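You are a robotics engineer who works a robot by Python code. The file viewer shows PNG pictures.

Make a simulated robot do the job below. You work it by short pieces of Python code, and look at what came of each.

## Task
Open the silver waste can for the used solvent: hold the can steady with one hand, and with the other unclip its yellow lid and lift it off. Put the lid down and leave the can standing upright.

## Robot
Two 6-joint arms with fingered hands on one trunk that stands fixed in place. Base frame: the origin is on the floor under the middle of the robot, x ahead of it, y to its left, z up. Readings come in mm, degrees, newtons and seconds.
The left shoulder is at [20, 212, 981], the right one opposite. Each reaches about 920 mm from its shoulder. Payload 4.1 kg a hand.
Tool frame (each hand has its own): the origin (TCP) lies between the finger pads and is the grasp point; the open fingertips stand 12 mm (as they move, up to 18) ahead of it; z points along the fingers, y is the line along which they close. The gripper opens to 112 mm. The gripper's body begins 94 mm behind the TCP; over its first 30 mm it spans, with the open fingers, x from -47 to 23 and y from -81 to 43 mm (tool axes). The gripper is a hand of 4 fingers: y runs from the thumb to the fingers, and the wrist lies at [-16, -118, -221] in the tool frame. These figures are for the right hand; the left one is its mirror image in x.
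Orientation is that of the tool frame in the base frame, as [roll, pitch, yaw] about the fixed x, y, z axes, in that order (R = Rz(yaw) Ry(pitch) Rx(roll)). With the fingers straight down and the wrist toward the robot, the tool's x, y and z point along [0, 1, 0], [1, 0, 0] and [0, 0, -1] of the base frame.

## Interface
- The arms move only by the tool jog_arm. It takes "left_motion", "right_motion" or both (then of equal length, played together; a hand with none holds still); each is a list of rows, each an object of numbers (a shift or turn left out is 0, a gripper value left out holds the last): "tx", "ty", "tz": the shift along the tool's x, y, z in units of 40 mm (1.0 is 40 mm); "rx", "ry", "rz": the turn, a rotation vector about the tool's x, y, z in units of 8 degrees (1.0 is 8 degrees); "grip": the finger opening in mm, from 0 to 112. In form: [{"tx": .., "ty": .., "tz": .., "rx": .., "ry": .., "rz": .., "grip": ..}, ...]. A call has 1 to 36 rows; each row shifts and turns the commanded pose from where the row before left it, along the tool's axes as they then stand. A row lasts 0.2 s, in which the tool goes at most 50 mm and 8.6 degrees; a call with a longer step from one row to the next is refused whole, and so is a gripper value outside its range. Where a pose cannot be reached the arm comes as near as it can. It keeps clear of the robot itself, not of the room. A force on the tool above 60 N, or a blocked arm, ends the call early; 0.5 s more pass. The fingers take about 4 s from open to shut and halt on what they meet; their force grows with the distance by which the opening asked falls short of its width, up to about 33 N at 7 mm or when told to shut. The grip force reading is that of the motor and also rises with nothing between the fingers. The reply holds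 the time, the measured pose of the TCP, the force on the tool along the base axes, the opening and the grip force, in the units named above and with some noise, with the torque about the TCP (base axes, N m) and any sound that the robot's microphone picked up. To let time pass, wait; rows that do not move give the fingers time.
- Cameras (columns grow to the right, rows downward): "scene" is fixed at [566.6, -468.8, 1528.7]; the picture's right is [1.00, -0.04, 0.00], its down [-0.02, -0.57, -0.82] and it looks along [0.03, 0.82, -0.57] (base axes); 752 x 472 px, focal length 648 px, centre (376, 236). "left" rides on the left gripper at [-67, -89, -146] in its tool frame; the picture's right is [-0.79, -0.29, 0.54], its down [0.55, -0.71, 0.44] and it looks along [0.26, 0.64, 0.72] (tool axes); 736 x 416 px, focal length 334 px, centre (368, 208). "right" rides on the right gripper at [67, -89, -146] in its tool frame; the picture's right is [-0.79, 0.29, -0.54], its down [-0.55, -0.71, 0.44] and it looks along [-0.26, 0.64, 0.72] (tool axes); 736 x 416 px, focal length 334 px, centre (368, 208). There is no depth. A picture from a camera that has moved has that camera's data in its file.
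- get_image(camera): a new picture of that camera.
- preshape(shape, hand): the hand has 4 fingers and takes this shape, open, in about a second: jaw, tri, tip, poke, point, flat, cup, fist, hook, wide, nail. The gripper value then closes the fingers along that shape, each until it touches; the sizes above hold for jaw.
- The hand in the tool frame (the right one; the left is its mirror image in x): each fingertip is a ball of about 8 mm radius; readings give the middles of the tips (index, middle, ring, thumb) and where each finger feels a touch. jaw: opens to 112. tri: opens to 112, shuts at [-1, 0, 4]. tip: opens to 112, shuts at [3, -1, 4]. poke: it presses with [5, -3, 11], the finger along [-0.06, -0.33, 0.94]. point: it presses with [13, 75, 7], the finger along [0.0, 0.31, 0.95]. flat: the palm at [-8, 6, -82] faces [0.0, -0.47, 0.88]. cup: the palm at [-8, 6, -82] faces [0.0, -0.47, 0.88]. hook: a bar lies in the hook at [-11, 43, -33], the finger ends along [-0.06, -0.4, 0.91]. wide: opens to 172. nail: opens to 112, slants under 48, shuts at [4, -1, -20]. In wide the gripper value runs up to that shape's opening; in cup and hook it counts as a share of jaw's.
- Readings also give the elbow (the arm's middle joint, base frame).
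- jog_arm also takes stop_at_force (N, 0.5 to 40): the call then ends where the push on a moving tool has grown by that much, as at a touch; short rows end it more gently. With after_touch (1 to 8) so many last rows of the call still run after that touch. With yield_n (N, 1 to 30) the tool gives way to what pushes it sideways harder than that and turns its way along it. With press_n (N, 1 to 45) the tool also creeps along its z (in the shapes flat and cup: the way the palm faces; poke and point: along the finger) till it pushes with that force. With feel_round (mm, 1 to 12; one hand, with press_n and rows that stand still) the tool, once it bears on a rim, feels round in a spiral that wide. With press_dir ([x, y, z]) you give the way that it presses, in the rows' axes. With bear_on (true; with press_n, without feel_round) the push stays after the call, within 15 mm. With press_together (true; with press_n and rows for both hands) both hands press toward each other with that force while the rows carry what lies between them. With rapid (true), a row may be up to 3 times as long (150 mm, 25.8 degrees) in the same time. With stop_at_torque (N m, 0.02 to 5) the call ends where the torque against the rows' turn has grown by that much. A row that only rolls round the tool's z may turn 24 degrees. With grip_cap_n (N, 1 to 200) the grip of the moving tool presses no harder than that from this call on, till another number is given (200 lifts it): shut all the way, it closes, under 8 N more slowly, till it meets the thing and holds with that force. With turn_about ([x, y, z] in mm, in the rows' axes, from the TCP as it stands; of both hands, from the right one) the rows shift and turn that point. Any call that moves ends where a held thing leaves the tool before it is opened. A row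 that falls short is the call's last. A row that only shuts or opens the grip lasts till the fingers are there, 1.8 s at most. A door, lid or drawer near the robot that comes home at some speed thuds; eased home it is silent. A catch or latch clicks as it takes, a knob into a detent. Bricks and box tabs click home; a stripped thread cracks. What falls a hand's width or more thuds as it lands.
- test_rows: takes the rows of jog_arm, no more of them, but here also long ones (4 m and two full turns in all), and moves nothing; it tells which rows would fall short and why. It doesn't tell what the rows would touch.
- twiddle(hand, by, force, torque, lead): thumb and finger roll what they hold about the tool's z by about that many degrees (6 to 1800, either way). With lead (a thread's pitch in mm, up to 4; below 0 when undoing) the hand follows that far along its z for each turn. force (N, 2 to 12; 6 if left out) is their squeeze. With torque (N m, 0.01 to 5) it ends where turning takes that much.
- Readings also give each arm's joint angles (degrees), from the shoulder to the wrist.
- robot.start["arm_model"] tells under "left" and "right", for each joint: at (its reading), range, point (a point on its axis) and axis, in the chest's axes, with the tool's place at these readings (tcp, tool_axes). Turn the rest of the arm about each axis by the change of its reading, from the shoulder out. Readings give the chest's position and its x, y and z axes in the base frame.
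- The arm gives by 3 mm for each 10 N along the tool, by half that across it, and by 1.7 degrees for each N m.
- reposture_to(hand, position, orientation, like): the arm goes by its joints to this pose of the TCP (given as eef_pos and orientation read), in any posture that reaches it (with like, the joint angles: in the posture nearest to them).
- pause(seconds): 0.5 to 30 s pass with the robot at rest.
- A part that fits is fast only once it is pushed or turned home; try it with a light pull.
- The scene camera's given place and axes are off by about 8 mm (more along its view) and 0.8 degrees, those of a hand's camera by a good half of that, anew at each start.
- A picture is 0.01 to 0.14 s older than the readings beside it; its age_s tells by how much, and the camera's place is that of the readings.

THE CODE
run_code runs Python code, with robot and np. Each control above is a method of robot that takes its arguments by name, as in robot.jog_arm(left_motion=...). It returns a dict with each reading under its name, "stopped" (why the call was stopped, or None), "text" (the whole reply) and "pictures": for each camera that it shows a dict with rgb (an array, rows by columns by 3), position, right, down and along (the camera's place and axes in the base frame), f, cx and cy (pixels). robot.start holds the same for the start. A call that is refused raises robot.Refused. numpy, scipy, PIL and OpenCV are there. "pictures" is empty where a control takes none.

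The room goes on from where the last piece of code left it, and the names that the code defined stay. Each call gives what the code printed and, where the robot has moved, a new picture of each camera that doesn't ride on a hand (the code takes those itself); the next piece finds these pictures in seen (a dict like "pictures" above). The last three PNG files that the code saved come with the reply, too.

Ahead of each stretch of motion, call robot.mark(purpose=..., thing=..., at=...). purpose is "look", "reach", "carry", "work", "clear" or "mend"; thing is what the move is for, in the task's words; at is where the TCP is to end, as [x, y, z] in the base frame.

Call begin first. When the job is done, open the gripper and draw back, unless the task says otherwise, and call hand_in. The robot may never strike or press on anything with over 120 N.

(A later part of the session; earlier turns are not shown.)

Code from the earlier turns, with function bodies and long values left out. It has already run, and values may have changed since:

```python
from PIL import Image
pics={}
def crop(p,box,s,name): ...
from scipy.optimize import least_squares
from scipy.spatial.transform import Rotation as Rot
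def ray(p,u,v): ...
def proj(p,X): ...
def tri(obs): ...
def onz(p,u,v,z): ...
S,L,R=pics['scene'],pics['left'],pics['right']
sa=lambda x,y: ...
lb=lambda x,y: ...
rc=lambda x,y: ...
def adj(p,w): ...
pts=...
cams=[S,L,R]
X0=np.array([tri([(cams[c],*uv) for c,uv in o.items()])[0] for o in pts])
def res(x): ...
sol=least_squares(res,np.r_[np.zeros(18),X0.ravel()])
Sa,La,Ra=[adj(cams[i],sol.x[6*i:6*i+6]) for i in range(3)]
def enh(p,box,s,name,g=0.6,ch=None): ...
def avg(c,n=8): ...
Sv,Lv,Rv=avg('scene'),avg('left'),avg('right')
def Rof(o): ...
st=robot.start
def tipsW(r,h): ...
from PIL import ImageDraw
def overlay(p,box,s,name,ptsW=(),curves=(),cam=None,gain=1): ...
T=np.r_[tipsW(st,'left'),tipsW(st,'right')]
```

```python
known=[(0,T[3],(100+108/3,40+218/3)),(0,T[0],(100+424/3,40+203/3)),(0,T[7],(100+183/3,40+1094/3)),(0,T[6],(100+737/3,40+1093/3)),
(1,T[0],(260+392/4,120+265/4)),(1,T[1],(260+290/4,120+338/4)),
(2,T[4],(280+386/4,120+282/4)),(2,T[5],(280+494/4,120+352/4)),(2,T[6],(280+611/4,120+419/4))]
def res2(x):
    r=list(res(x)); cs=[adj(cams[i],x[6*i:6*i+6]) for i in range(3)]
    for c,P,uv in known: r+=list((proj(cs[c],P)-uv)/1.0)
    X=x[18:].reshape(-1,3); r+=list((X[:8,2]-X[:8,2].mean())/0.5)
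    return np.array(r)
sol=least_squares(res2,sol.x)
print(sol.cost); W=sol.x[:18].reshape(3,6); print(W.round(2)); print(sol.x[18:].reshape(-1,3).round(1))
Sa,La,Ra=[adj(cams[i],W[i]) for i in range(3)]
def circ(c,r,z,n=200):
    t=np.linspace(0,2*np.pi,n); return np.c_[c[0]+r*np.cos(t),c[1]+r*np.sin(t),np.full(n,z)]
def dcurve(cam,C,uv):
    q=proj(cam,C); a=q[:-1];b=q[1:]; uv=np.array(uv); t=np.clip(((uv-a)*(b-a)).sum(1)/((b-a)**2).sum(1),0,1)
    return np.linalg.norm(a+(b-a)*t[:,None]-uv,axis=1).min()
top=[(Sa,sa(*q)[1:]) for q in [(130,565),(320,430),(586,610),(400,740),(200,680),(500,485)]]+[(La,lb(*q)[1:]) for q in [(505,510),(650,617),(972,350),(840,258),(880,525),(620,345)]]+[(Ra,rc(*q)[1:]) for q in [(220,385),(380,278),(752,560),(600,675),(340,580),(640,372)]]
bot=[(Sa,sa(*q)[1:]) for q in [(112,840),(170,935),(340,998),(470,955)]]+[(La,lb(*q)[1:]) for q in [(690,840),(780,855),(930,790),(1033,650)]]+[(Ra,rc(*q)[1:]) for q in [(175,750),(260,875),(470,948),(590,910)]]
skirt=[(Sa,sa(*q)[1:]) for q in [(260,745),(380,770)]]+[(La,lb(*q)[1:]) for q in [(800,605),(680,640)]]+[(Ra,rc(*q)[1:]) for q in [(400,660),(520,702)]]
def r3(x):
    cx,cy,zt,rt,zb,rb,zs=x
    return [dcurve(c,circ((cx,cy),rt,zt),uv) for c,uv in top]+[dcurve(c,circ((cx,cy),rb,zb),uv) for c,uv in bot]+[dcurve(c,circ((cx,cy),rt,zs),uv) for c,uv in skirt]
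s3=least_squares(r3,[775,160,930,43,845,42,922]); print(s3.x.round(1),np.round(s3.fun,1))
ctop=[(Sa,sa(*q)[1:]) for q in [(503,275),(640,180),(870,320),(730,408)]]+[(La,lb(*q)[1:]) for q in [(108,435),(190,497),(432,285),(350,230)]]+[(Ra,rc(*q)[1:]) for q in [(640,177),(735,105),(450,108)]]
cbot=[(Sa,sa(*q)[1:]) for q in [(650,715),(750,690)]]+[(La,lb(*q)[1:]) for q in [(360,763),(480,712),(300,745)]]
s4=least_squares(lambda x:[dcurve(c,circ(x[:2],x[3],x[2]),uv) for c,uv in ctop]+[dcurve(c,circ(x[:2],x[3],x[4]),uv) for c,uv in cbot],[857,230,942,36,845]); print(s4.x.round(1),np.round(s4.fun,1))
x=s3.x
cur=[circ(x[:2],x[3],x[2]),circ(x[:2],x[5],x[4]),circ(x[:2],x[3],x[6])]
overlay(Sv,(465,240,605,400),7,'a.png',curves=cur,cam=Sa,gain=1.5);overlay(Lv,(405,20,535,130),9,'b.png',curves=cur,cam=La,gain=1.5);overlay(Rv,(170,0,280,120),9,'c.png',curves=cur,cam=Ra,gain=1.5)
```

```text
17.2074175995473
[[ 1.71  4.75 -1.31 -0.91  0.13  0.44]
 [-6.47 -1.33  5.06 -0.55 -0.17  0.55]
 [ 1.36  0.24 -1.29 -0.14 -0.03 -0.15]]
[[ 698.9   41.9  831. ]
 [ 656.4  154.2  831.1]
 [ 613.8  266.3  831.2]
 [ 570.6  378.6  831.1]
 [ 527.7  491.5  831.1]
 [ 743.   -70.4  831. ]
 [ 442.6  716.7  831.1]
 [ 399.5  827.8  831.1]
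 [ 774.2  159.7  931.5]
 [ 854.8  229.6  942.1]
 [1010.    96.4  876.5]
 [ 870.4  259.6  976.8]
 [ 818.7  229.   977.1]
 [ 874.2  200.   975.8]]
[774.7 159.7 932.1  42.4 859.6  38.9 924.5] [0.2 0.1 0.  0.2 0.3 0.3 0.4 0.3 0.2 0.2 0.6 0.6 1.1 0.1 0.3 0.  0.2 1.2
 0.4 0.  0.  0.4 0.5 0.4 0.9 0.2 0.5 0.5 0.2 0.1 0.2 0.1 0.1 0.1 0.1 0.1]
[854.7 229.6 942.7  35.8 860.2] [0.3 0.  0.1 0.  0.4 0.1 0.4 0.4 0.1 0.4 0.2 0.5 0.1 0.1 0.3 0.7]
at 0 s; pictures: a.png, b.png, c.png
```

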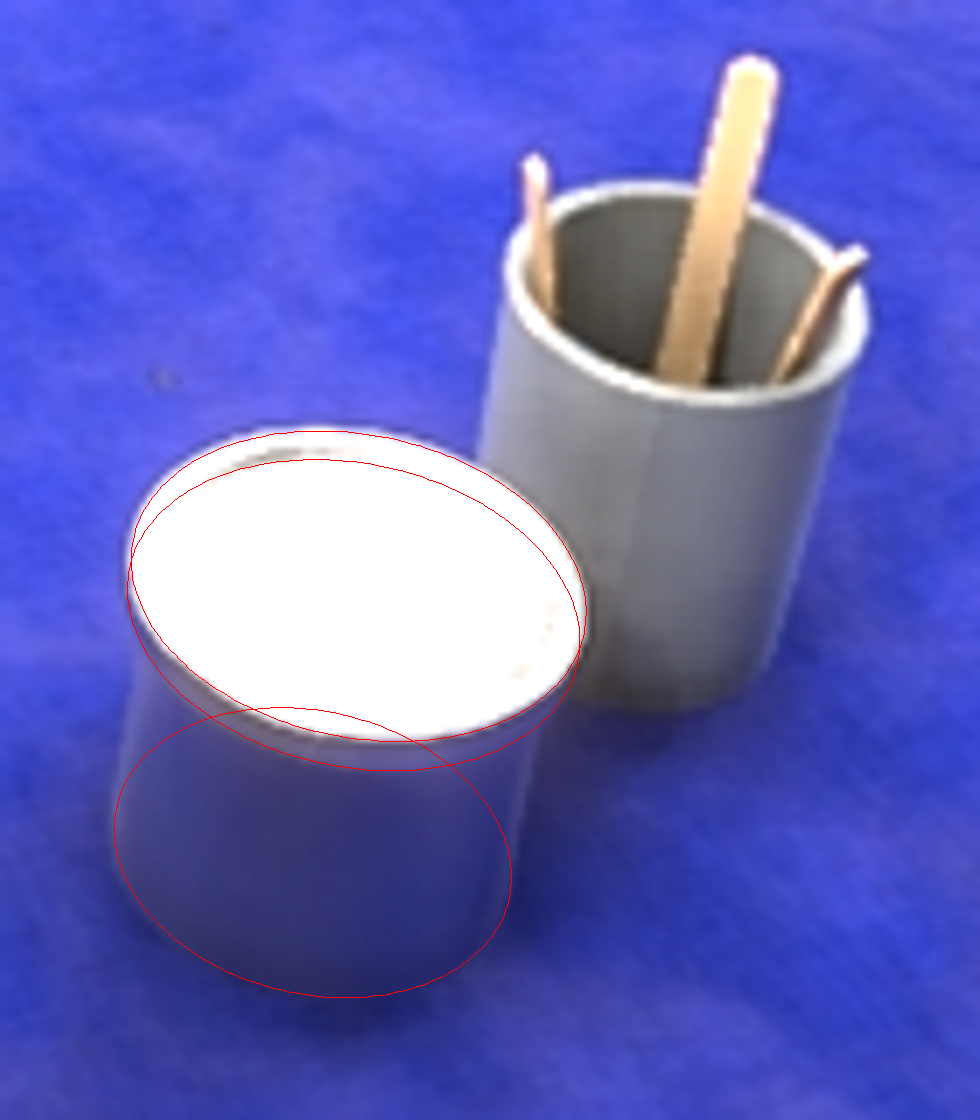

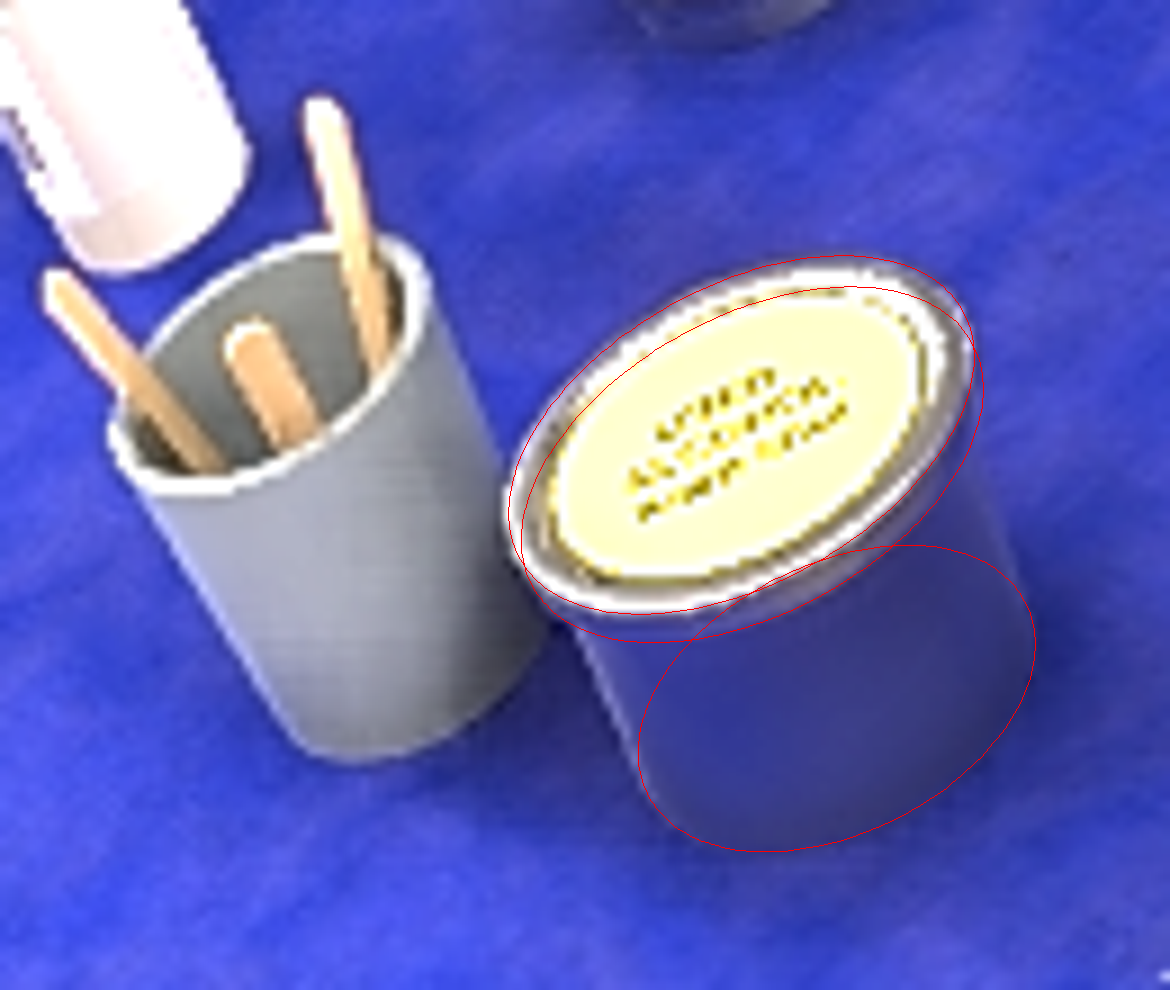

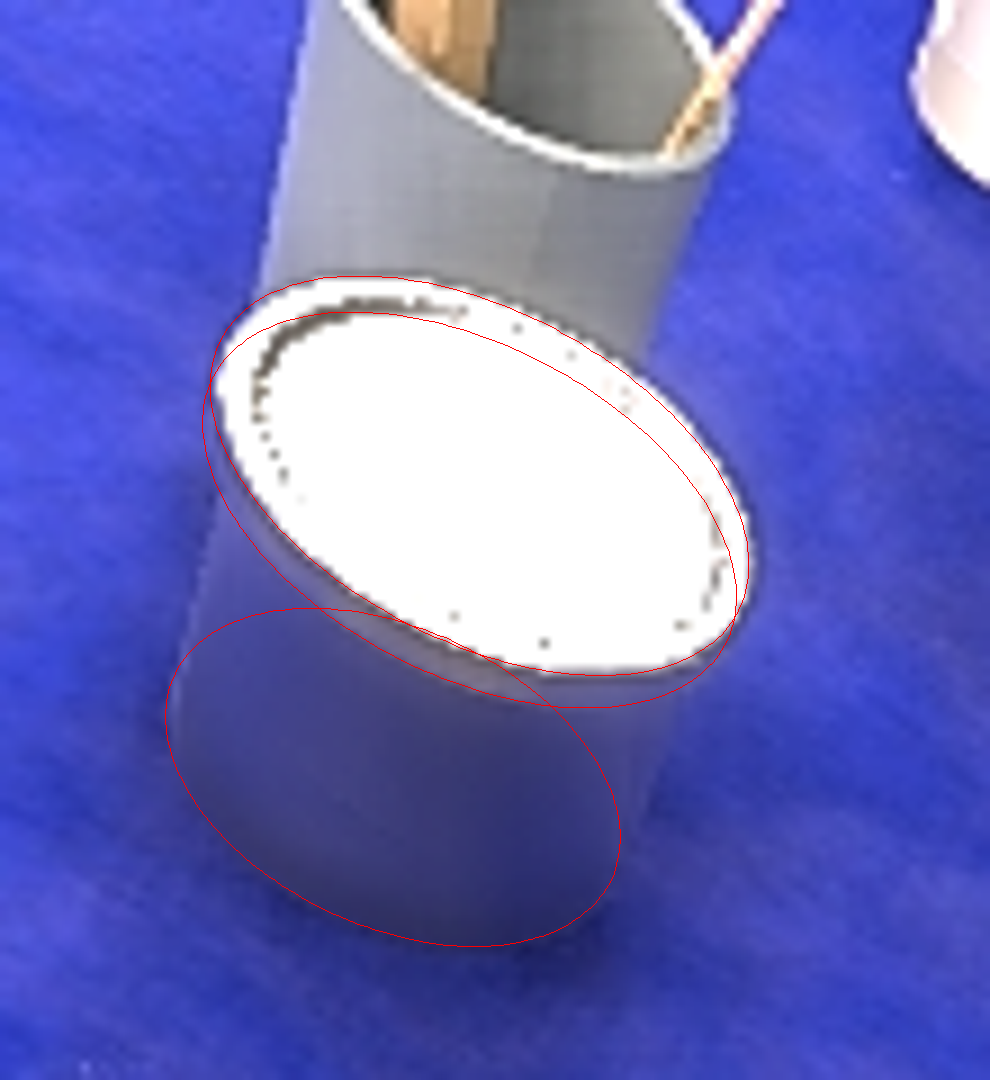

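```python
CH=np.array([0,0,980.6])
AM=st['arm_model']
def fk(h,q):
    m=AM[h]; Rt=np.eye(3); t=np.zeros(3); P=[]
    for i in range(7):
        a=np.array(m['axis'][i]); p=np.array(m['point'][i]); P.append(Rt@p+t+CH)
        if not a.any(): continue
        Ri=Rot.from_rotvec(a/np.linalg.norm(a)*np.radians(q[i]-m['at'][i])).as_matrix()
        t=Rt@(p-Ri@p)+t; Rt=Rt@Ri
    return Rt@np.array(m['tcp'])+t+CH, Rt@np.array(m['tool_axes']).T, np.array(P)
def ik(h,p,Rm,q0):
    idx=[0,1,3,4,5,6]; rg=np.array(AM[h]['range'])[idx]
    def f(x):
        q=np.zeros(7);q[idx]=x; a,b,_=fk(h,q); return np.r_[a-p,300*Rot.from_matrix(b@Rm.T).as_rotvec()]
    s=least_squares(f,np.clip(np.array(q0)[idx],rg[:,0]+.1,rg[:,1]-.1),bounds=(rg[:,0],rg[:,1])); q=np.zeros(7);q[idx]=s.x
    return q,np.linalg.norm(s.fun)
def Rside(a,pitch,roll=0):
    a,pt=np.radians([a,pitch]); z=np.array([np.cos(a)*np.cos(pt),np.sin(a)*np.cos(pt),-np.sin(pt)]); y=np.array([np.sin(a),-np.cos(a),0]); x=np.cross(y,z)
    return np.c_[x,y,z]@Rot.from_euler('z',roll,degrees=True).as_matrix()
def Rtop(b,tx=0,ty=0):
    return Rof([180,0,90+b])@Rot.from_euler('xy',[tx,ty],degrees=True).as_matrix()
C=np.array([774.7,159.7])
for a in (20,25,30,35,45):
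    q,e=ik('right',np.r_[C,902],Rside(a,14,-4),st['right_joint angles']); print('R',a,q.round(),round(e,1),fk('right',q)[2][[3,5]].round())
print(Rside(28,14,-4).round(2))
for b in (-10,0,5):
  for tx in (0,-2,-4):
    q,e=ik('left',np.r_[C,935],Rtop(b,tx),st['left_joint angles']); print('L',b,tx,q.round(),round(e,1),fk('left',q)[2][[3,5]].round().tolist())
pR=np.array(st['right_eef_pos']);RR=Rof(st['right_orientation'])
def intool(u,v,x):
    o,d=ray(Sa,u,v); o=RR.T@(o-pR); d=RR.T@d; return (o+d*(x-o[0])/d[0]).round()
for n,u,v,x in [('ringMCP',293,319,-38),('ringPIP',342,367,-43),('midPIP',352,340,-20),('thIP',166,387,-10),('thMCP',172,338,0),('th base',178,322,0),('palm edge',270,333,-48),('palm edge2',150,324,-48)]: print(n,intool(u,v,x))
# table edge
for u,v in [(490,470),(400,331),(300,175)]: print(onz(Sa,u,v,860).round())
for u,v in [(20,47),(200,132),(414,244)]: print(onz(Ra,u,v,860).round())
print('roll',onz(Ra,362,152,860).round())
```

```text
R 20 [-37.  95.   0.  14.  80. -57.  -9.] 0.0 [[315.  18. 991.]
 [527. 194. 932.]]
R 25 [-36.  89.   0.  29.  73. -54.   0.] 0.0 [[ 322.    3. 1030.]
 [ 525.  172.  932.]]
R 30 [-35.  85.   0.  38.  67. -50.   7.] 0.0 [[ 327.  -10. 1053.]
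 [ 525.  150.  932.]]
R 35 [-34.  82.   0.  44.  61. -46.  13.] 0.0 [[ 330.  -22. 1068.]
 [ 527.  129.  932.]]
R 45 [-31.  78.   0.  53.  46. -39.  24.] 0.0 [[ 337.  -45. 1087.]
 [ 536.   86.  932.]]
[[ 0.18  0.48  0.86]
 [ 0.17 -0.87  0.46]
 [ 0.97  0.07 -0.24]]
L -10 0 [-12.  70.   0.  18. -20.  59.   1.] 1.3 [[375.0, 173.0, 1092.0], [659.0, 196.0, 1156.0]]
L -10 -2 [-12.  63.   0.  35. -23.  48.   5.] 0.0 [[361.0, 192.0, 1132.0], [654.0, 198.0, 1152.0]]
L -10 -4 [-11.  60.   0.  44. -25.  41.   8.] 0.0 [[353.0, 202.0, 1150.0], [646.0, 199.0, 1147.0]]
L 0 0 [-13.  66.   0.  32. -31.  52.  19.] 0.0 [[365.0, 178.0, 1122.0], [656.0, 176.0, 1156.0]]
L 0 -2 [-13.  61.   0.  43. -35.  44.  24.] 0.0 [[355.0, 190.0, 1146.0], [649.0, 176.0, 1152.0]]
L 0 -4 [-13.  58.   0.  51. -40.  38.  30.] 0.0 [[348.0, 199.0, 1160.0], [641.0, 176.0, 1147.0]]
L 5 0 [-14.  65.   0.  34. -36.  52.  27.] 0.0 [[363.0, 175.0, 1125.0], [655.0, 166.0, 1156.0]]
L 5 -2 [-14.  61.   0.  45. -40.  45.  33.] 0.0 [[354.0, 187.0, 1147.0], [648.0, 165.0, 1152.0]]
L 5 -4 [-13.  58.   0.  52. -46.  39.  39.] 0.0 [[347.0, 196.0, 1161.0], [640.0, 164.0, 1147.0]]
ringMCP [-38.  33. -93.]
ringPIP [-43.  61. -49.]
midPIP [-20.  72. -48.]
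thIP [-10. -55. -24.]
thMCP [  0. -45. -58.]
th base [  0. -39. -71.]
palm edge [-48.  18. -94.]
palm edge2 [ -48.  -46. -115.]
[717. -11. 860.]
[626. 224. 860.]
[453. 682. 860.]
[602. 307. 860.]
[688. 105. 860.]
[ 829. -286.  860.]
roll [917. -92. 860.]
at 0 s; pictures: none, as the robot has not moved
```

```python
cmd={h:(np.array(st[h+'_eef_pos'],float),Rof(st[h+'_orientation'])) for h in('left','right')}
def ease(n,r=0.25):
    t=(np.arange(n)+.5)/n; v=np.minimum(1,np.minimum(t,1-t)/r); s=np.cumsum(v); return s/s[-1]
def path(h,p1,R1,n,via=None,rotend=1.0,r=0.25,start=None):
    p0,R0=start or cmd[h]; p1=np.array(p1,float); R1=R0 if R1 is None else R1
    rv=Rot.from_matrix(R0.T@R1).as_rotvec(); out=[]
    cp=[p0]+[np.array(v,float) for v in (via or [])]+[p1]
    for s in ease(n,r):
        c=list(cp)
        while len(c)>1: c=[a*(1-s)+b*s for a,b in zip(c[:-1],c[1:])]
        out.append((c[0],R0@Rot.from_rotvec(rv*min(1,s/rotend)).as_matrix()))
    return out
def rows(h,poses,grips=None):
    p,Rm=cmd[h]; out=[]
    for i,(p1,R1) in enumerate(poses):
        t=Rm.T@(p1-p)/40; w=np.degrees(Rot.from_matrix(Rm.T@R1).as_rotvec())/8
        d=dict(zip(('tx','ty','tz','rx','ry','rz'),[round(float(v),5) for v in np.r_[t,w]]))
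        if grips is not None and grips[i] is not None: d['grip']=float(grips[i])
        out.append(d); p,Rm=p1,R1
    return out
A=24; RH=Rside(A,10,-4); ad=np.array([np.cos(np.radians(A)),np.sin(np.radians(A)),0])
preR=np.r_[C,913]-80*ad
pr=path('right',preR,RH,19,via=[preR-110*ad+[0,0,35]])
pl=path('left',[728,168,1040],Rtop(6,-1),19,via=[[600,215,1170]])
print(robot.test_rows(left_motion=rows('left',pl),right_motion=rows('right',pr))['text'])
HP=np.array([[12,63,4,8],[-11,64,4,8],[-34,64,0,8],[0,-64,2,9],[-34,61,-49,10],[-11,72,-48,10],[13,65,-48,10],[-34,33,-93,14],[13,35,-93,14],[-36,10,-100,16],[-36,-46,-120,16],[0,-45,-58,12],[0,-38,-85,17],[-16,-72,-160,45],[-16,-118,-221,60],[67,-89,-146,22]],float)
def hp(h,p,Rm):
    P=HP[:,:3]*([-1,1,1] if h=='left' else 1); return p+P@Rm.T
qL,qR=st['left_joint angles'],st['right_joint angles']
for (a,Ra_),(b,Rb_) in zip(pl,pr):
    PL,PR=hp('left',a,Ra_),hp('right',b,Rb_)
    D=np.linalg.norm(PL[:,None]-PR[None],axis=2)-HP[:,3][:,None]-HP[:,3][None]
    e=(PR[:,:2]-[670,130])@[0.93,0.37]; dt=np.hypot(np.minimum(e,0),np.maximum(PR[:,2]-860,0))-HP[:,3]
    qL,_=ik('left',a,Ra_,qL);qR,_=ik('right',b,Rb_,qR)
    print(D.min().round(),dt.min().round(),qL.round(),qR.round())
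```

```text
right hand would fall short: row 9, 10, 11, 12, 13, 14, 15, 16, 17, 18 (row 9: joint 6 at its end (1 is at the shoulder); short by 11.0 mm and 3.0 degrees; another posture of the arm reaches the last pose)
left fingertips at the last pose, as now bent (base frame): [[793.0, 162.0, 1036.0], [791.0, 185.0, 1036.0], [789.0, 208.0, 1040.0], [665.0, 161.0, 1036.0]]
right fingertips at the last pose, as now bent (base frame): [[733.0, 74.0, 929.0], [731.0, 70.0, 906.0], [724.0, 65.0, 884.0], [677.0, 186.0, 909.0]]
268.0 351.0 [-31. -13.   0. 108. -43.  69.  46.] [-33.  10.   0.  94. -34.  54.  30.]
257.0 340.0 [-30. -12.   0. 107. -43.  68.  46.] [-33.  10.   0.  96. -36.  50.  35.]
239.0 322.0 [-29.  -9.   0. 105. -43.  66.  45.] [-33.  11.   0. 101. -40.  44.  43.]
216.0 298.0 [-28.  -6.   0. 103. -43.  64.  45.] [-32.  12.   0. 107. -48.  36.  56.]
191.0 268.0 [-26.  -1.   0. 100. -43.  62.  44.] [-30.  14.   0. 115. -66.  28.  80.]
171.0 238.0 [-25.   4.   0.  96. -43.  60.  44.] [-27.  17.   0. 120. -95.  23. 114.]
158.0 210.0 [-24.   8.   0.  92. -43.  59.  43.] [ -24.   21.    0.  121. -121.   25.  144.]
150.0 182.0 [-23.  12.   0.  88. -43.  58.  42.] [ -23.   26.    0.  122. -135.   30.  164.]
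141.0 155.0 [-22.  17.   0.  84. -42.  57.  41.] [ -25.   31.    0.  120. -136.   37.  172.]
122.0 130.0 [-22.  21.   0.  80. -42.  56.  41.] [ -28.   36.    0.  115. -129.   40.  172.]
109.0 107.0 [-21.  25.   0.  76. -42.  55.  40.] [ -31.   42.    0.  108. -122.   43.  172.]
100.0 85.0 [-20.  30.   0.  72. -41.  55.  38.] [ -33.   48.    0.  101. -116.   46.  172.]
95.0 65.0 [-20.  34.   0.  67. -41.  54.  37.] [ -35.   54.    0.   92. -110.   49.  172.]
94.0 47.0 [-19.  38.   0.  62. -40.  54.  36.] [ -36.   62.    0.   80. -104.   53.  172.]
94.0 34.0 [-18.  42.   0.  57. -39.  54.  34.] [-38.  75.   0.  59. -99.  60. 172.]
95.0 26.0 [-18.  46.   0.  53. -39.  55.  33.] [ -38.  111.    0.    2. -103.   63.  172.]
96.0 20.0 [-18.  48.   0.  50. -38.  55.  32.] [ -38.  111.    0.    2. -101.   63.  172.]
97.0 17.0 [-18.  50.   0.  48. -38.  55.  31.] [ -38.  110.    0.    2. -100.   64.  172.]
98.0 16.0 [-18.  50.   0.  47. -38.  55.  31.] [ -38.  110.    0.    2. -100.   64.  172.]
at 0 s; pictures: scene
```

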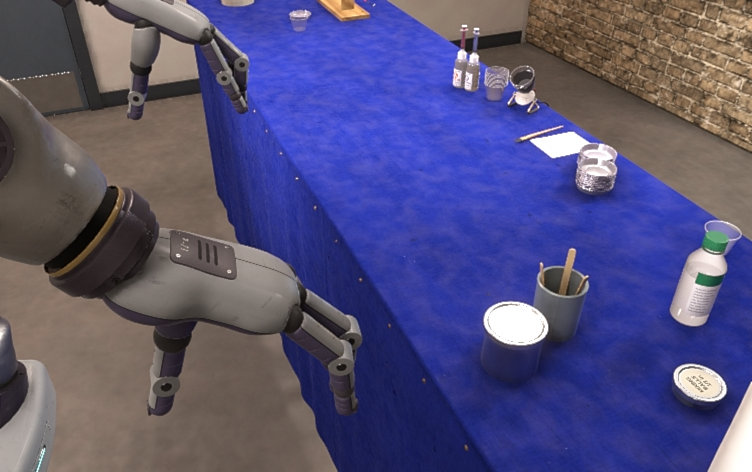

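```python
qpre,e=ik('right',preR,RH,[-35,75,0,60,70,-60,10]); print(qpre.round(1),e)
q0=np.array(st['right_joint angles'])
prj=[]
for s,(a,Ra_) in zip(ease(19),pl):
    b,Rb_,J=fk('right',q0+(qpre-q0)*s); Rb_=Rot.from_matrix(Rb_).as_matrix(); prj.append((b,Rb_))
    PL,PR=hp('left',a,Ra_),hp('right',b,Rb_); PL0=hp('left',*cmd['left'])
    D=np.linalg.norm(PL[:,None]-PR[None],axis=2)-HP[:,3][:,None]-HP[:,3][None]
    D0=np.linalg.norm(PL0[:,None]-PR[None],axis=2)-HP[:,3][:,None]-HP[:,3][None]
    e=(PR[:,:2]-[670,130])@[0.93,0.37]; dt=np.hypot(np.minimum(e,0),np.maximum(PR[:,2]-860,0))-HP[:,3]
    dc=np.linalg.norm(PR[:,:2]-C,axis=1)-42-HP[:,3]
    print(b.round(),D.min().round(),D0.min().round(),dt.min().round(),dc.min().round())
rw=rows('right',prj); print([round(np.linalg.norm([r['rx'],r['ry'],r['rz']])*8,1) for r in rw])
print(robot.test_rows(left_motion=rows('left',pl),right_motion=rw)['text'])
full=prj+path('right',np.r_[C,901],RH,6,start=prj[-1])
print(robot.test_rows(right_motion=rows('right',full),left_motion=rows('left',pl+path('left',np.r_[C,934],None,6,start=pl[-1])))['text'])
```

```text
[-39.5  75.7   0.   65.   60.8 -67.3  27.7] 1.474752850397741e-13
[ 490. -134. 1162.] 267.0 269.0 352.0 297.0
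[ 498. -114. 1159.] 252.0 261.0 342.0 278.0
[ 510.  -81. 1153.] 228.0 248.0 326.0 247.0
[ 526.  -37. 1147.] 196.0 233.0 307.0 204.0
[ 545.   17. 1142.] 157.0 219.0 287.0 157.0
[ 565.   67. 1138.] 119.0 210.0 272.0 117.0
[ 585.  110. 1135.] 86.0 207.0 262.0 83.0
[ 606.  145. 1131.] 58.0 187.0 256.0 53.0
[ 628.  172. 1124.] 39.0 179.0 247.0 28.0
[ 650.  190. 1114.] 33.0 171.0 232.0 8.0
[ 671.  200. 1098.] 39.0 167.0 213.0 -9.0
[ 690.  202. 1076.] 36.0 165.0 190.0 -24.0
[ 704.  196. 1049.] 35.0 169.0 159.0 -35.0
[ 714.  184. 1016.] 39.0 179.0 124.0 -34.0
[716. 167. 981.] 52.0 193.0 86.0 -11.0
[713. 151. 952.] 70.0 207.0 56.0 12.0
[708. 138. 930.] 85.0 218.0 34.0 30.0
[703. 130. 917.] 94.0 225.0 20.0 42.0
[702. 127. 913.] 98.0 227.0 16.0 46.0
[np.float64(1.0), np.float64(3.0), np.float64(4.9), np.float64(6.8), np.float64(8.5), np.float64(8.9), np.float64(8.8), np.float64(8.7), np.float64(8.6), np.float64(8.6), np.float64(8.7), np.float64(8.8), np.float64(8.9), np.float64(9.0), np.float64(8.7), np.float64(6.9), np.float64(5.0), np.float64(3.0), np.float64(1.0)]
every row is in reach
left fingertips at the last pose, as now bent (base frame): [[793.0, 162.0, 1036.0], [791.0, 185.0, 1036.0], [789.0, 208.0, 1040.0], [665.0, 161.0, 1036.0]]
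right fingertips at the last pose, as now bent (base frame): [[733.0, 74.0, 929.0], [730.0, 70.0, 906.0], [724.0, 65.0, 884.0], [677.0, 186.0, 908.0]]
every row is in reach
left fingertips at the last pose, as now bent (base frame): [[839.0, 154.0, 930.0], [838.0, 177.0, 930.0], [835.0, 200.0, 934.0], [712.0, 153.0, 930.0]]
right fingertips at the last pose, as now bent (base frame): [[806.0, 106.0, 916.0], [803.0, 102.0, 894.0], [796.0, 97.0, 872.0], [749.0, 219.0, 896.0]]
at 0 s; pictures: scene
```

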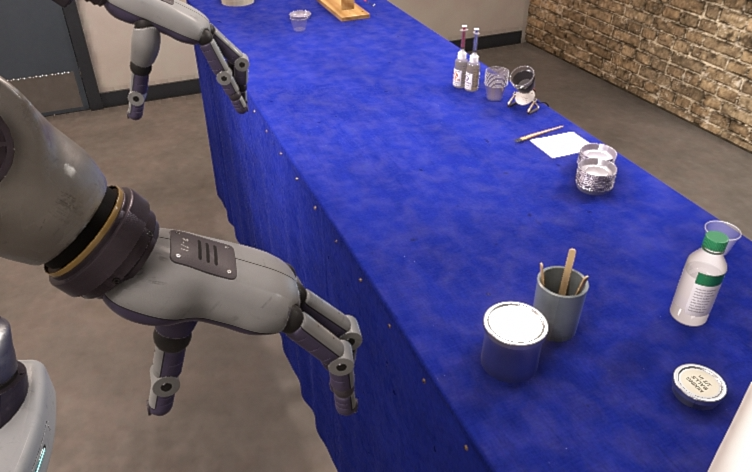

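```python
N=20
pr=path('right',preR,RH,N,via=[preR-100*ad+[0,0,40]])
pl=path('left',[728,168,1040],Rtop(6,-1),N,via=[[480,260,1185],[620,215,1150]])
q=q0.copy(); ph=[]
for s,(p,_),(a,Ra_) in zip(ease(N),pr,pl):
    q[4:]=(q0+(qpre-q0)*s)[4:]
    def f(x):
        qq=q.copy(); qq[[0,1,3]]=x; return fk('right',qq)[0]-p
    q[[0,1,3]]=least_squares(f,q[[0,1,3]]).x
    b,Rb_,J=fk('right',q); Rb_=Rot.from_matrix(Rb_).as_matrix(); ph.append((p,Rb_))
    PL,PR=hp('left',a,Ra_),hp('right',b,Rb_)
    D=np.linalg.norm(PL[:,None]-PR[None],axis=2)-HP[:,3][:,None]-HP[:,3][None]
    e=(PR[:,:2]-[670,130])@[0.93,0.37]; dt=np.hypot(np.minimum(e,0),np.maximum(PR[:,2]-860,0))-HP[:,3]
    dc=np.linalg.norm(PR[:,:2]-C,axis=1)-42-HP[:,3]
    print(b.round(),q.round(),D.min().round(),dt.min().round(),dc.min().round())
ph[-1]=(preR,RH)
rw=rows('right',ph); print([float(round(np.linalg.norm([r['rx'],r['ry'],r['rz']])*8,1)) for r in rw],[float(round(np.linalg.norm([r['tx'],r['ty'],r['tz']])*40,1)) for r in rw])
print(robot.test_rows(left_motion=rows('left',pl),right_motion=rw)['text'])
```

```text
[ 489. -138. 1161.] [-33.  10.   0.  93. -33.  54.  29.] 271.0 351.0 301.0
[ 494. -129. 1152.] [-32.  11.   0.  93. -31.  52.  29.] 267.0 341.0 292.0
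[ 502. -114. 1139.] [-31.  12.   0.  94. -28.  48.  29.] 260.0 322.0 278.0
[ 514.  -94. 1120.] [-29.  14.   0.  95. -24.  42.  29.] 252.0 297.0 255.0
[ 528.  -70. 1098.] [-27.  17.   0.  96. -18.  35.  29.] 243.0 265.0 229.0
[ 543.  -45. 1074.] [-26.  20.   0.  98. -12.  27.  29.] 233.0 230.0 201.0
[ 558.  -21. 1052.] [-25.  23.   0.  99.  -5.  19.  29.] 223.0 197.0 175.0
[5.730e+02 1.000e+00 1.032e+03] [-24.  27.   0. 100.   1.  10.  28.] 213.0 167.0 152.0
[ 588.   21. 1013.] [-24.  30.   0. 101.   7.   2.  28.] 202.0 140.0 130.0
[602.  40. 996.] [-25.  34.   0. 102.  14.  -6.  28.] 191.0 115.0 111.0
[617.  57. 980.] [-26.  38.   0. 101.  20. -14.  28.] 180.0 93.0 94.0
[630.  72. 965.] [-28.  42.   0. 100.  26. -22.  28.] 159.0 74.0 80.0
[644.  86. 952.] [-30.  47.   0.  98.  33. -31.  28.] 135.0 58.0 68.0
[657.  98. 941.] [-32.  52.   0.  95.  39. -39.  28.] 114.0 46.0 58.0
[670. 108. 931.] [-35.  58.   0.  90.  45. -47.  28.] 99.0 36.0 51.0
[682. 116. 923.] [-37.  63.   0.  84.  51. -54.  28.] 92.0 29.0 47.0
[691. 122. 918.] [-38.  68.   0.  77.  55. -60.  28.] 92.0 23.0 46.0
[697. 125. 915.] [-39.  72.   0.  71.  58. -64.  28.] 94.0 19.0 46.0
[700. 127. 914.] [-39.  75.   0.  67.  60. -66.  28.] 97.0 17.0 46.0
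[702. 127. 913.] [-39.  76.   0.  65.  61. -67.  28.] 98.0 16.0 46.0
[0.8, 2.3, 3.9, 5.4, 7.0, 7.7, 7.5, 7.3, 7.1, 6.9, 6.8, 6.9, 7.1, 7.5, 8.2, 8.2, 7.1, 5.7, 3.7, 1.3] [4.4, 13.2, 21.5, 29.2, 35.9, 37.9, 35.7, 33.6, 31.4, 29.3, 27.3, 25.2, 23.2, 21.2, 19.4, 15.9, 11.4, 7.7, 4.4, 1.4]
every row is in reach
left fingertips at the last pose, as now bent (base frame): [[793.0, 162.0, 1036.0], [791.0, 185.0, 1036.0], [789.0, 208.0, 1040.0], [665.0, 161.0, 1036.0]]
right fingertips at the last pose, as now bent (base frame): [[733.0, 74.0, 929.0], [730.0, 70.0, 906.0], [724.0, 65.0, 884.0], [677.0, 186.0, 909.0]]
at 0 s; pictures: scene
```

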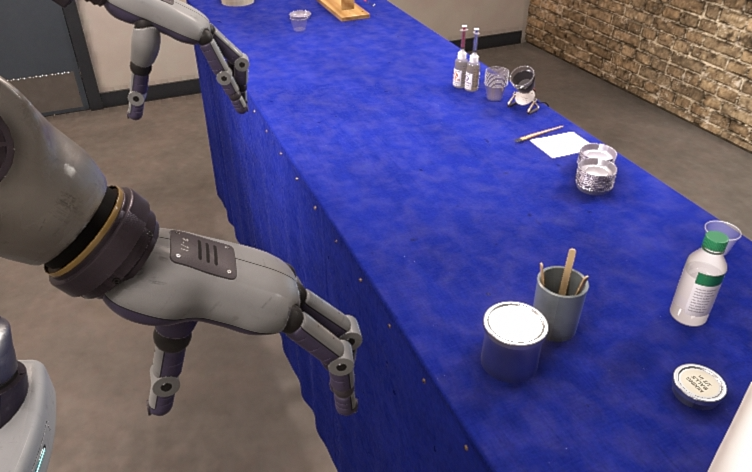

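```python
def go(left=None,right=None,gl=None,gr=None,**kw):
    a={}
    if left: a['left_motion']=rows('left',left,gl)
    if right: a['right_motion']=rows('right',right,gr)
    r=robot.jog_arm(**a,**kw)
    for h,ps in(('left',left),('right',right)):
        if ps: cmd[h]=ps[-1] if not r['stopped'] else (np.array(r[h+'_eef_pos'],float),Rof(r[h+'_orientation']))
    print(r['text']); return r
robot.mark(purpose='reach',thing='silver waste can',at=[float(v) for v in preR.round()])
r=robot.preshape(shape='tri',hand='left'); print(r['left_fingertips'])
r=go(pl,ph,gl=np.linspace(112,98,N),gr=np.linspace(112,104,N))
L1,R1,S1=avg('left',4),avg('right',4),avg('scene',4)
for n,p in(('b',L1),('c',R1)): crop(p,(0,0,736,416),2,n+'.png')
```

```text
[[-11.7, 63.0, 3.4], [10.7, 64.5, 4.5], [28.0, -17.9, -35.4], [-0.6, -64.4, 2.8]]
clock: 5.4
left_eef_pos: [728.6, 167.0, 1039.4]
left_orientation: [179.3, 0.1, 95.9]
left_ft_force: [-0.1, -0.1, 0.8]
left_torque: [0.01, 0.0, -0.02]
left_finger_gap: 98.1
left_gripper_force: 0.1
left_shape: tri
left_fingertips: [[-11.0, 54.0, 6.2], [10.7, 53.0, 5.2], [26.2, -22.1, -47.5], [-0.4, -50.8, 4.5]]
left_joint angles: [-17.6, 51.0, 0.0, 45.6, -37.0, 56.0, 30.2]
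left_elbow: [317.1, 194.6, 1204.9]
right_eef_pos: [701.8, 126.6, 914.1]
right_orientation: [158.6, -79.1, 45.8]
right_ft_force: [-0.2, 0.0, 0.2]
right_torque: [0.01, -0.03, 0.0]
right_finger_gap: 105.8
right_gripper_force: 0.1
right_shape: jaw
right_fingertips: [[12.6, 59.1, 4.1], [-10.0, 59.6, 4.0], [-33.6, 60.2, -0.1], [-0.1, -61.7, 2.6]]
right_joint angles: [-39.5, 75.4, 0.0, 65.2, 61.0, -67.1, 27.5]
right_elbow: [305.5, -12.7, 1114.2]
left joints allow a turn about the tool's z of: [20.0, -20.0]
right joints allow a turn about the tool's z of: [100.0, -230.0]
chest position: [-0.7, -0.6, 980.2]
chest axes: [[1.0, 0.0, 0.0], [0.0, 1.0, 0.0], [0.0, 0.0, 1.0]]
at 5 s; pictures: scene, b.png, c.png
```

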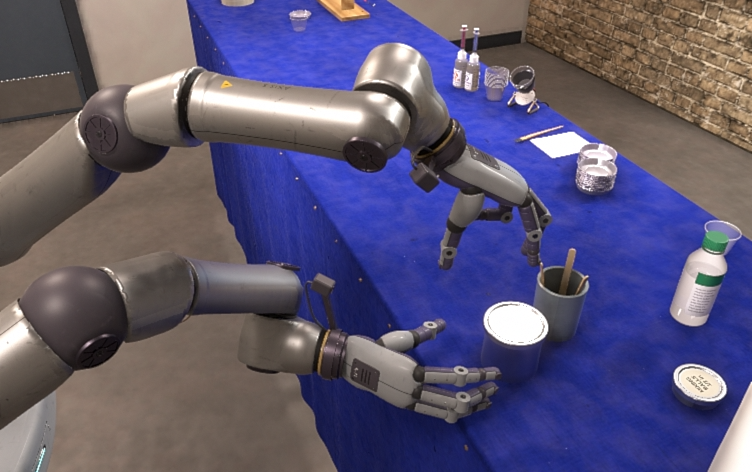

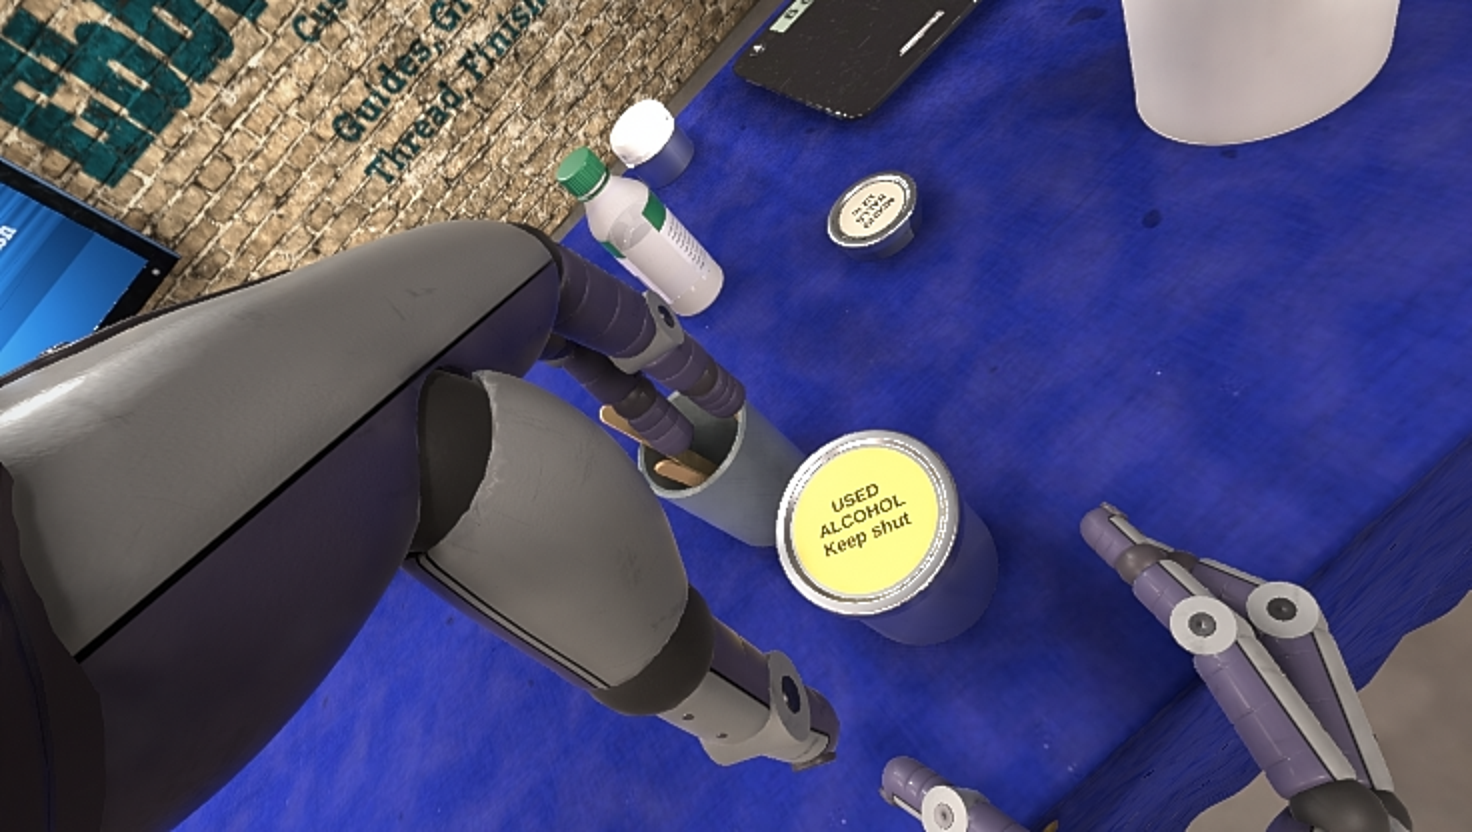

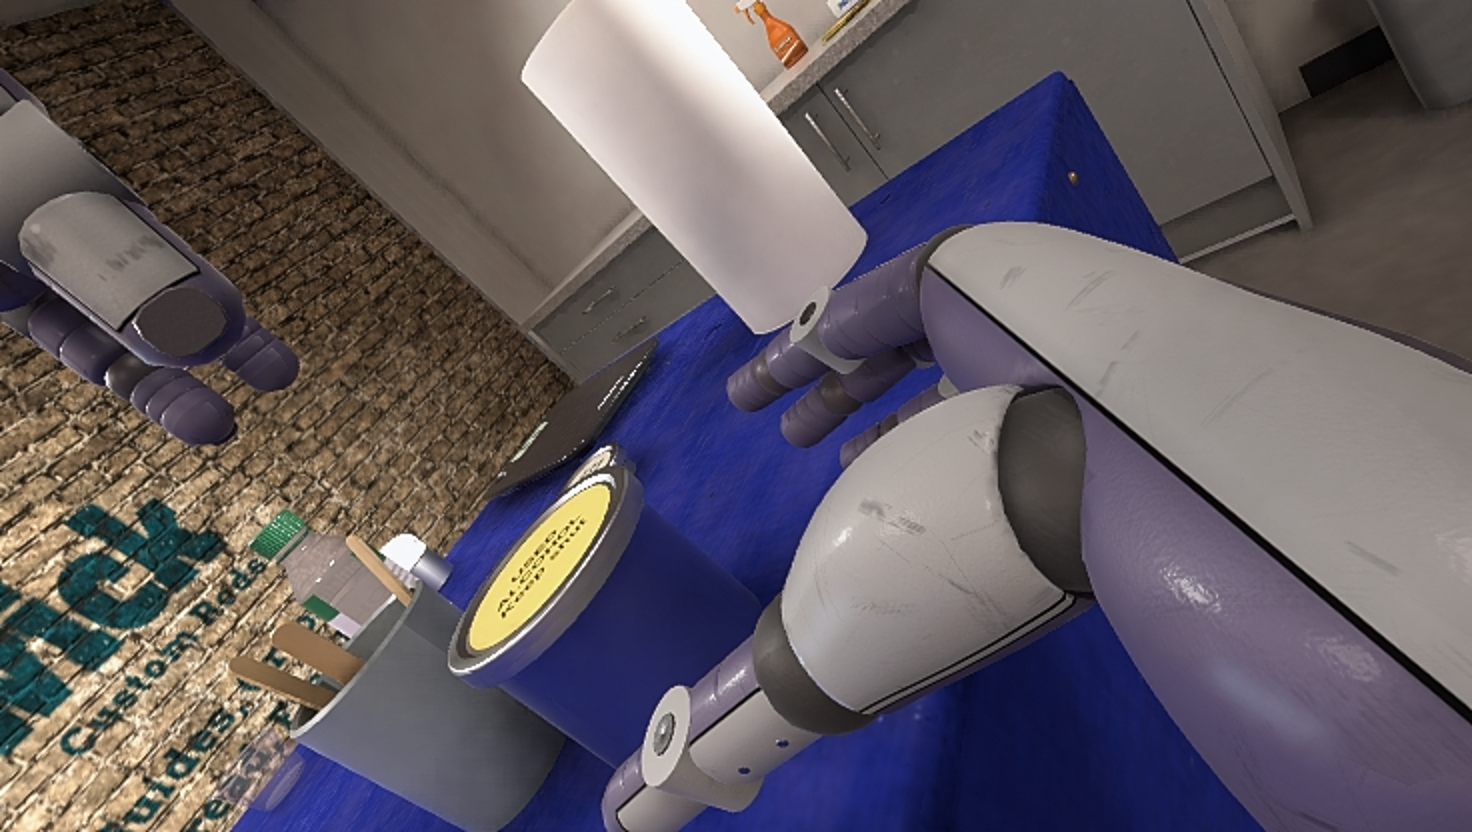

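```python
r1=r
def camR(p): return np.c_[p['right'],p['down'],p['along']]
def adjh(p,p0,w):
    M=camR(p)@camR(p0).T
    return adj(p,np.r_[M@w[:3],M@w[3:]])
L1a,R1a=adjh(L1,L,W[1]),adjh(R1,R,W[2])
T1=np.r_[tipsW(r1,'left'),tipsW(r1,'right')]
overlay(L1,(310,160,610,416),5,'b.png',T1,curves=cur,cam=L1a,gain=1.2)
overlay(R1,(50,130,430,400),4,'c.png',T1,curves=cur,cam=R1a,gain=1.2)
crop(R1,(210,215,390,395),6,'a.png')
```

```text
at 5 s; pictures: b.png, c.png, a.png
```

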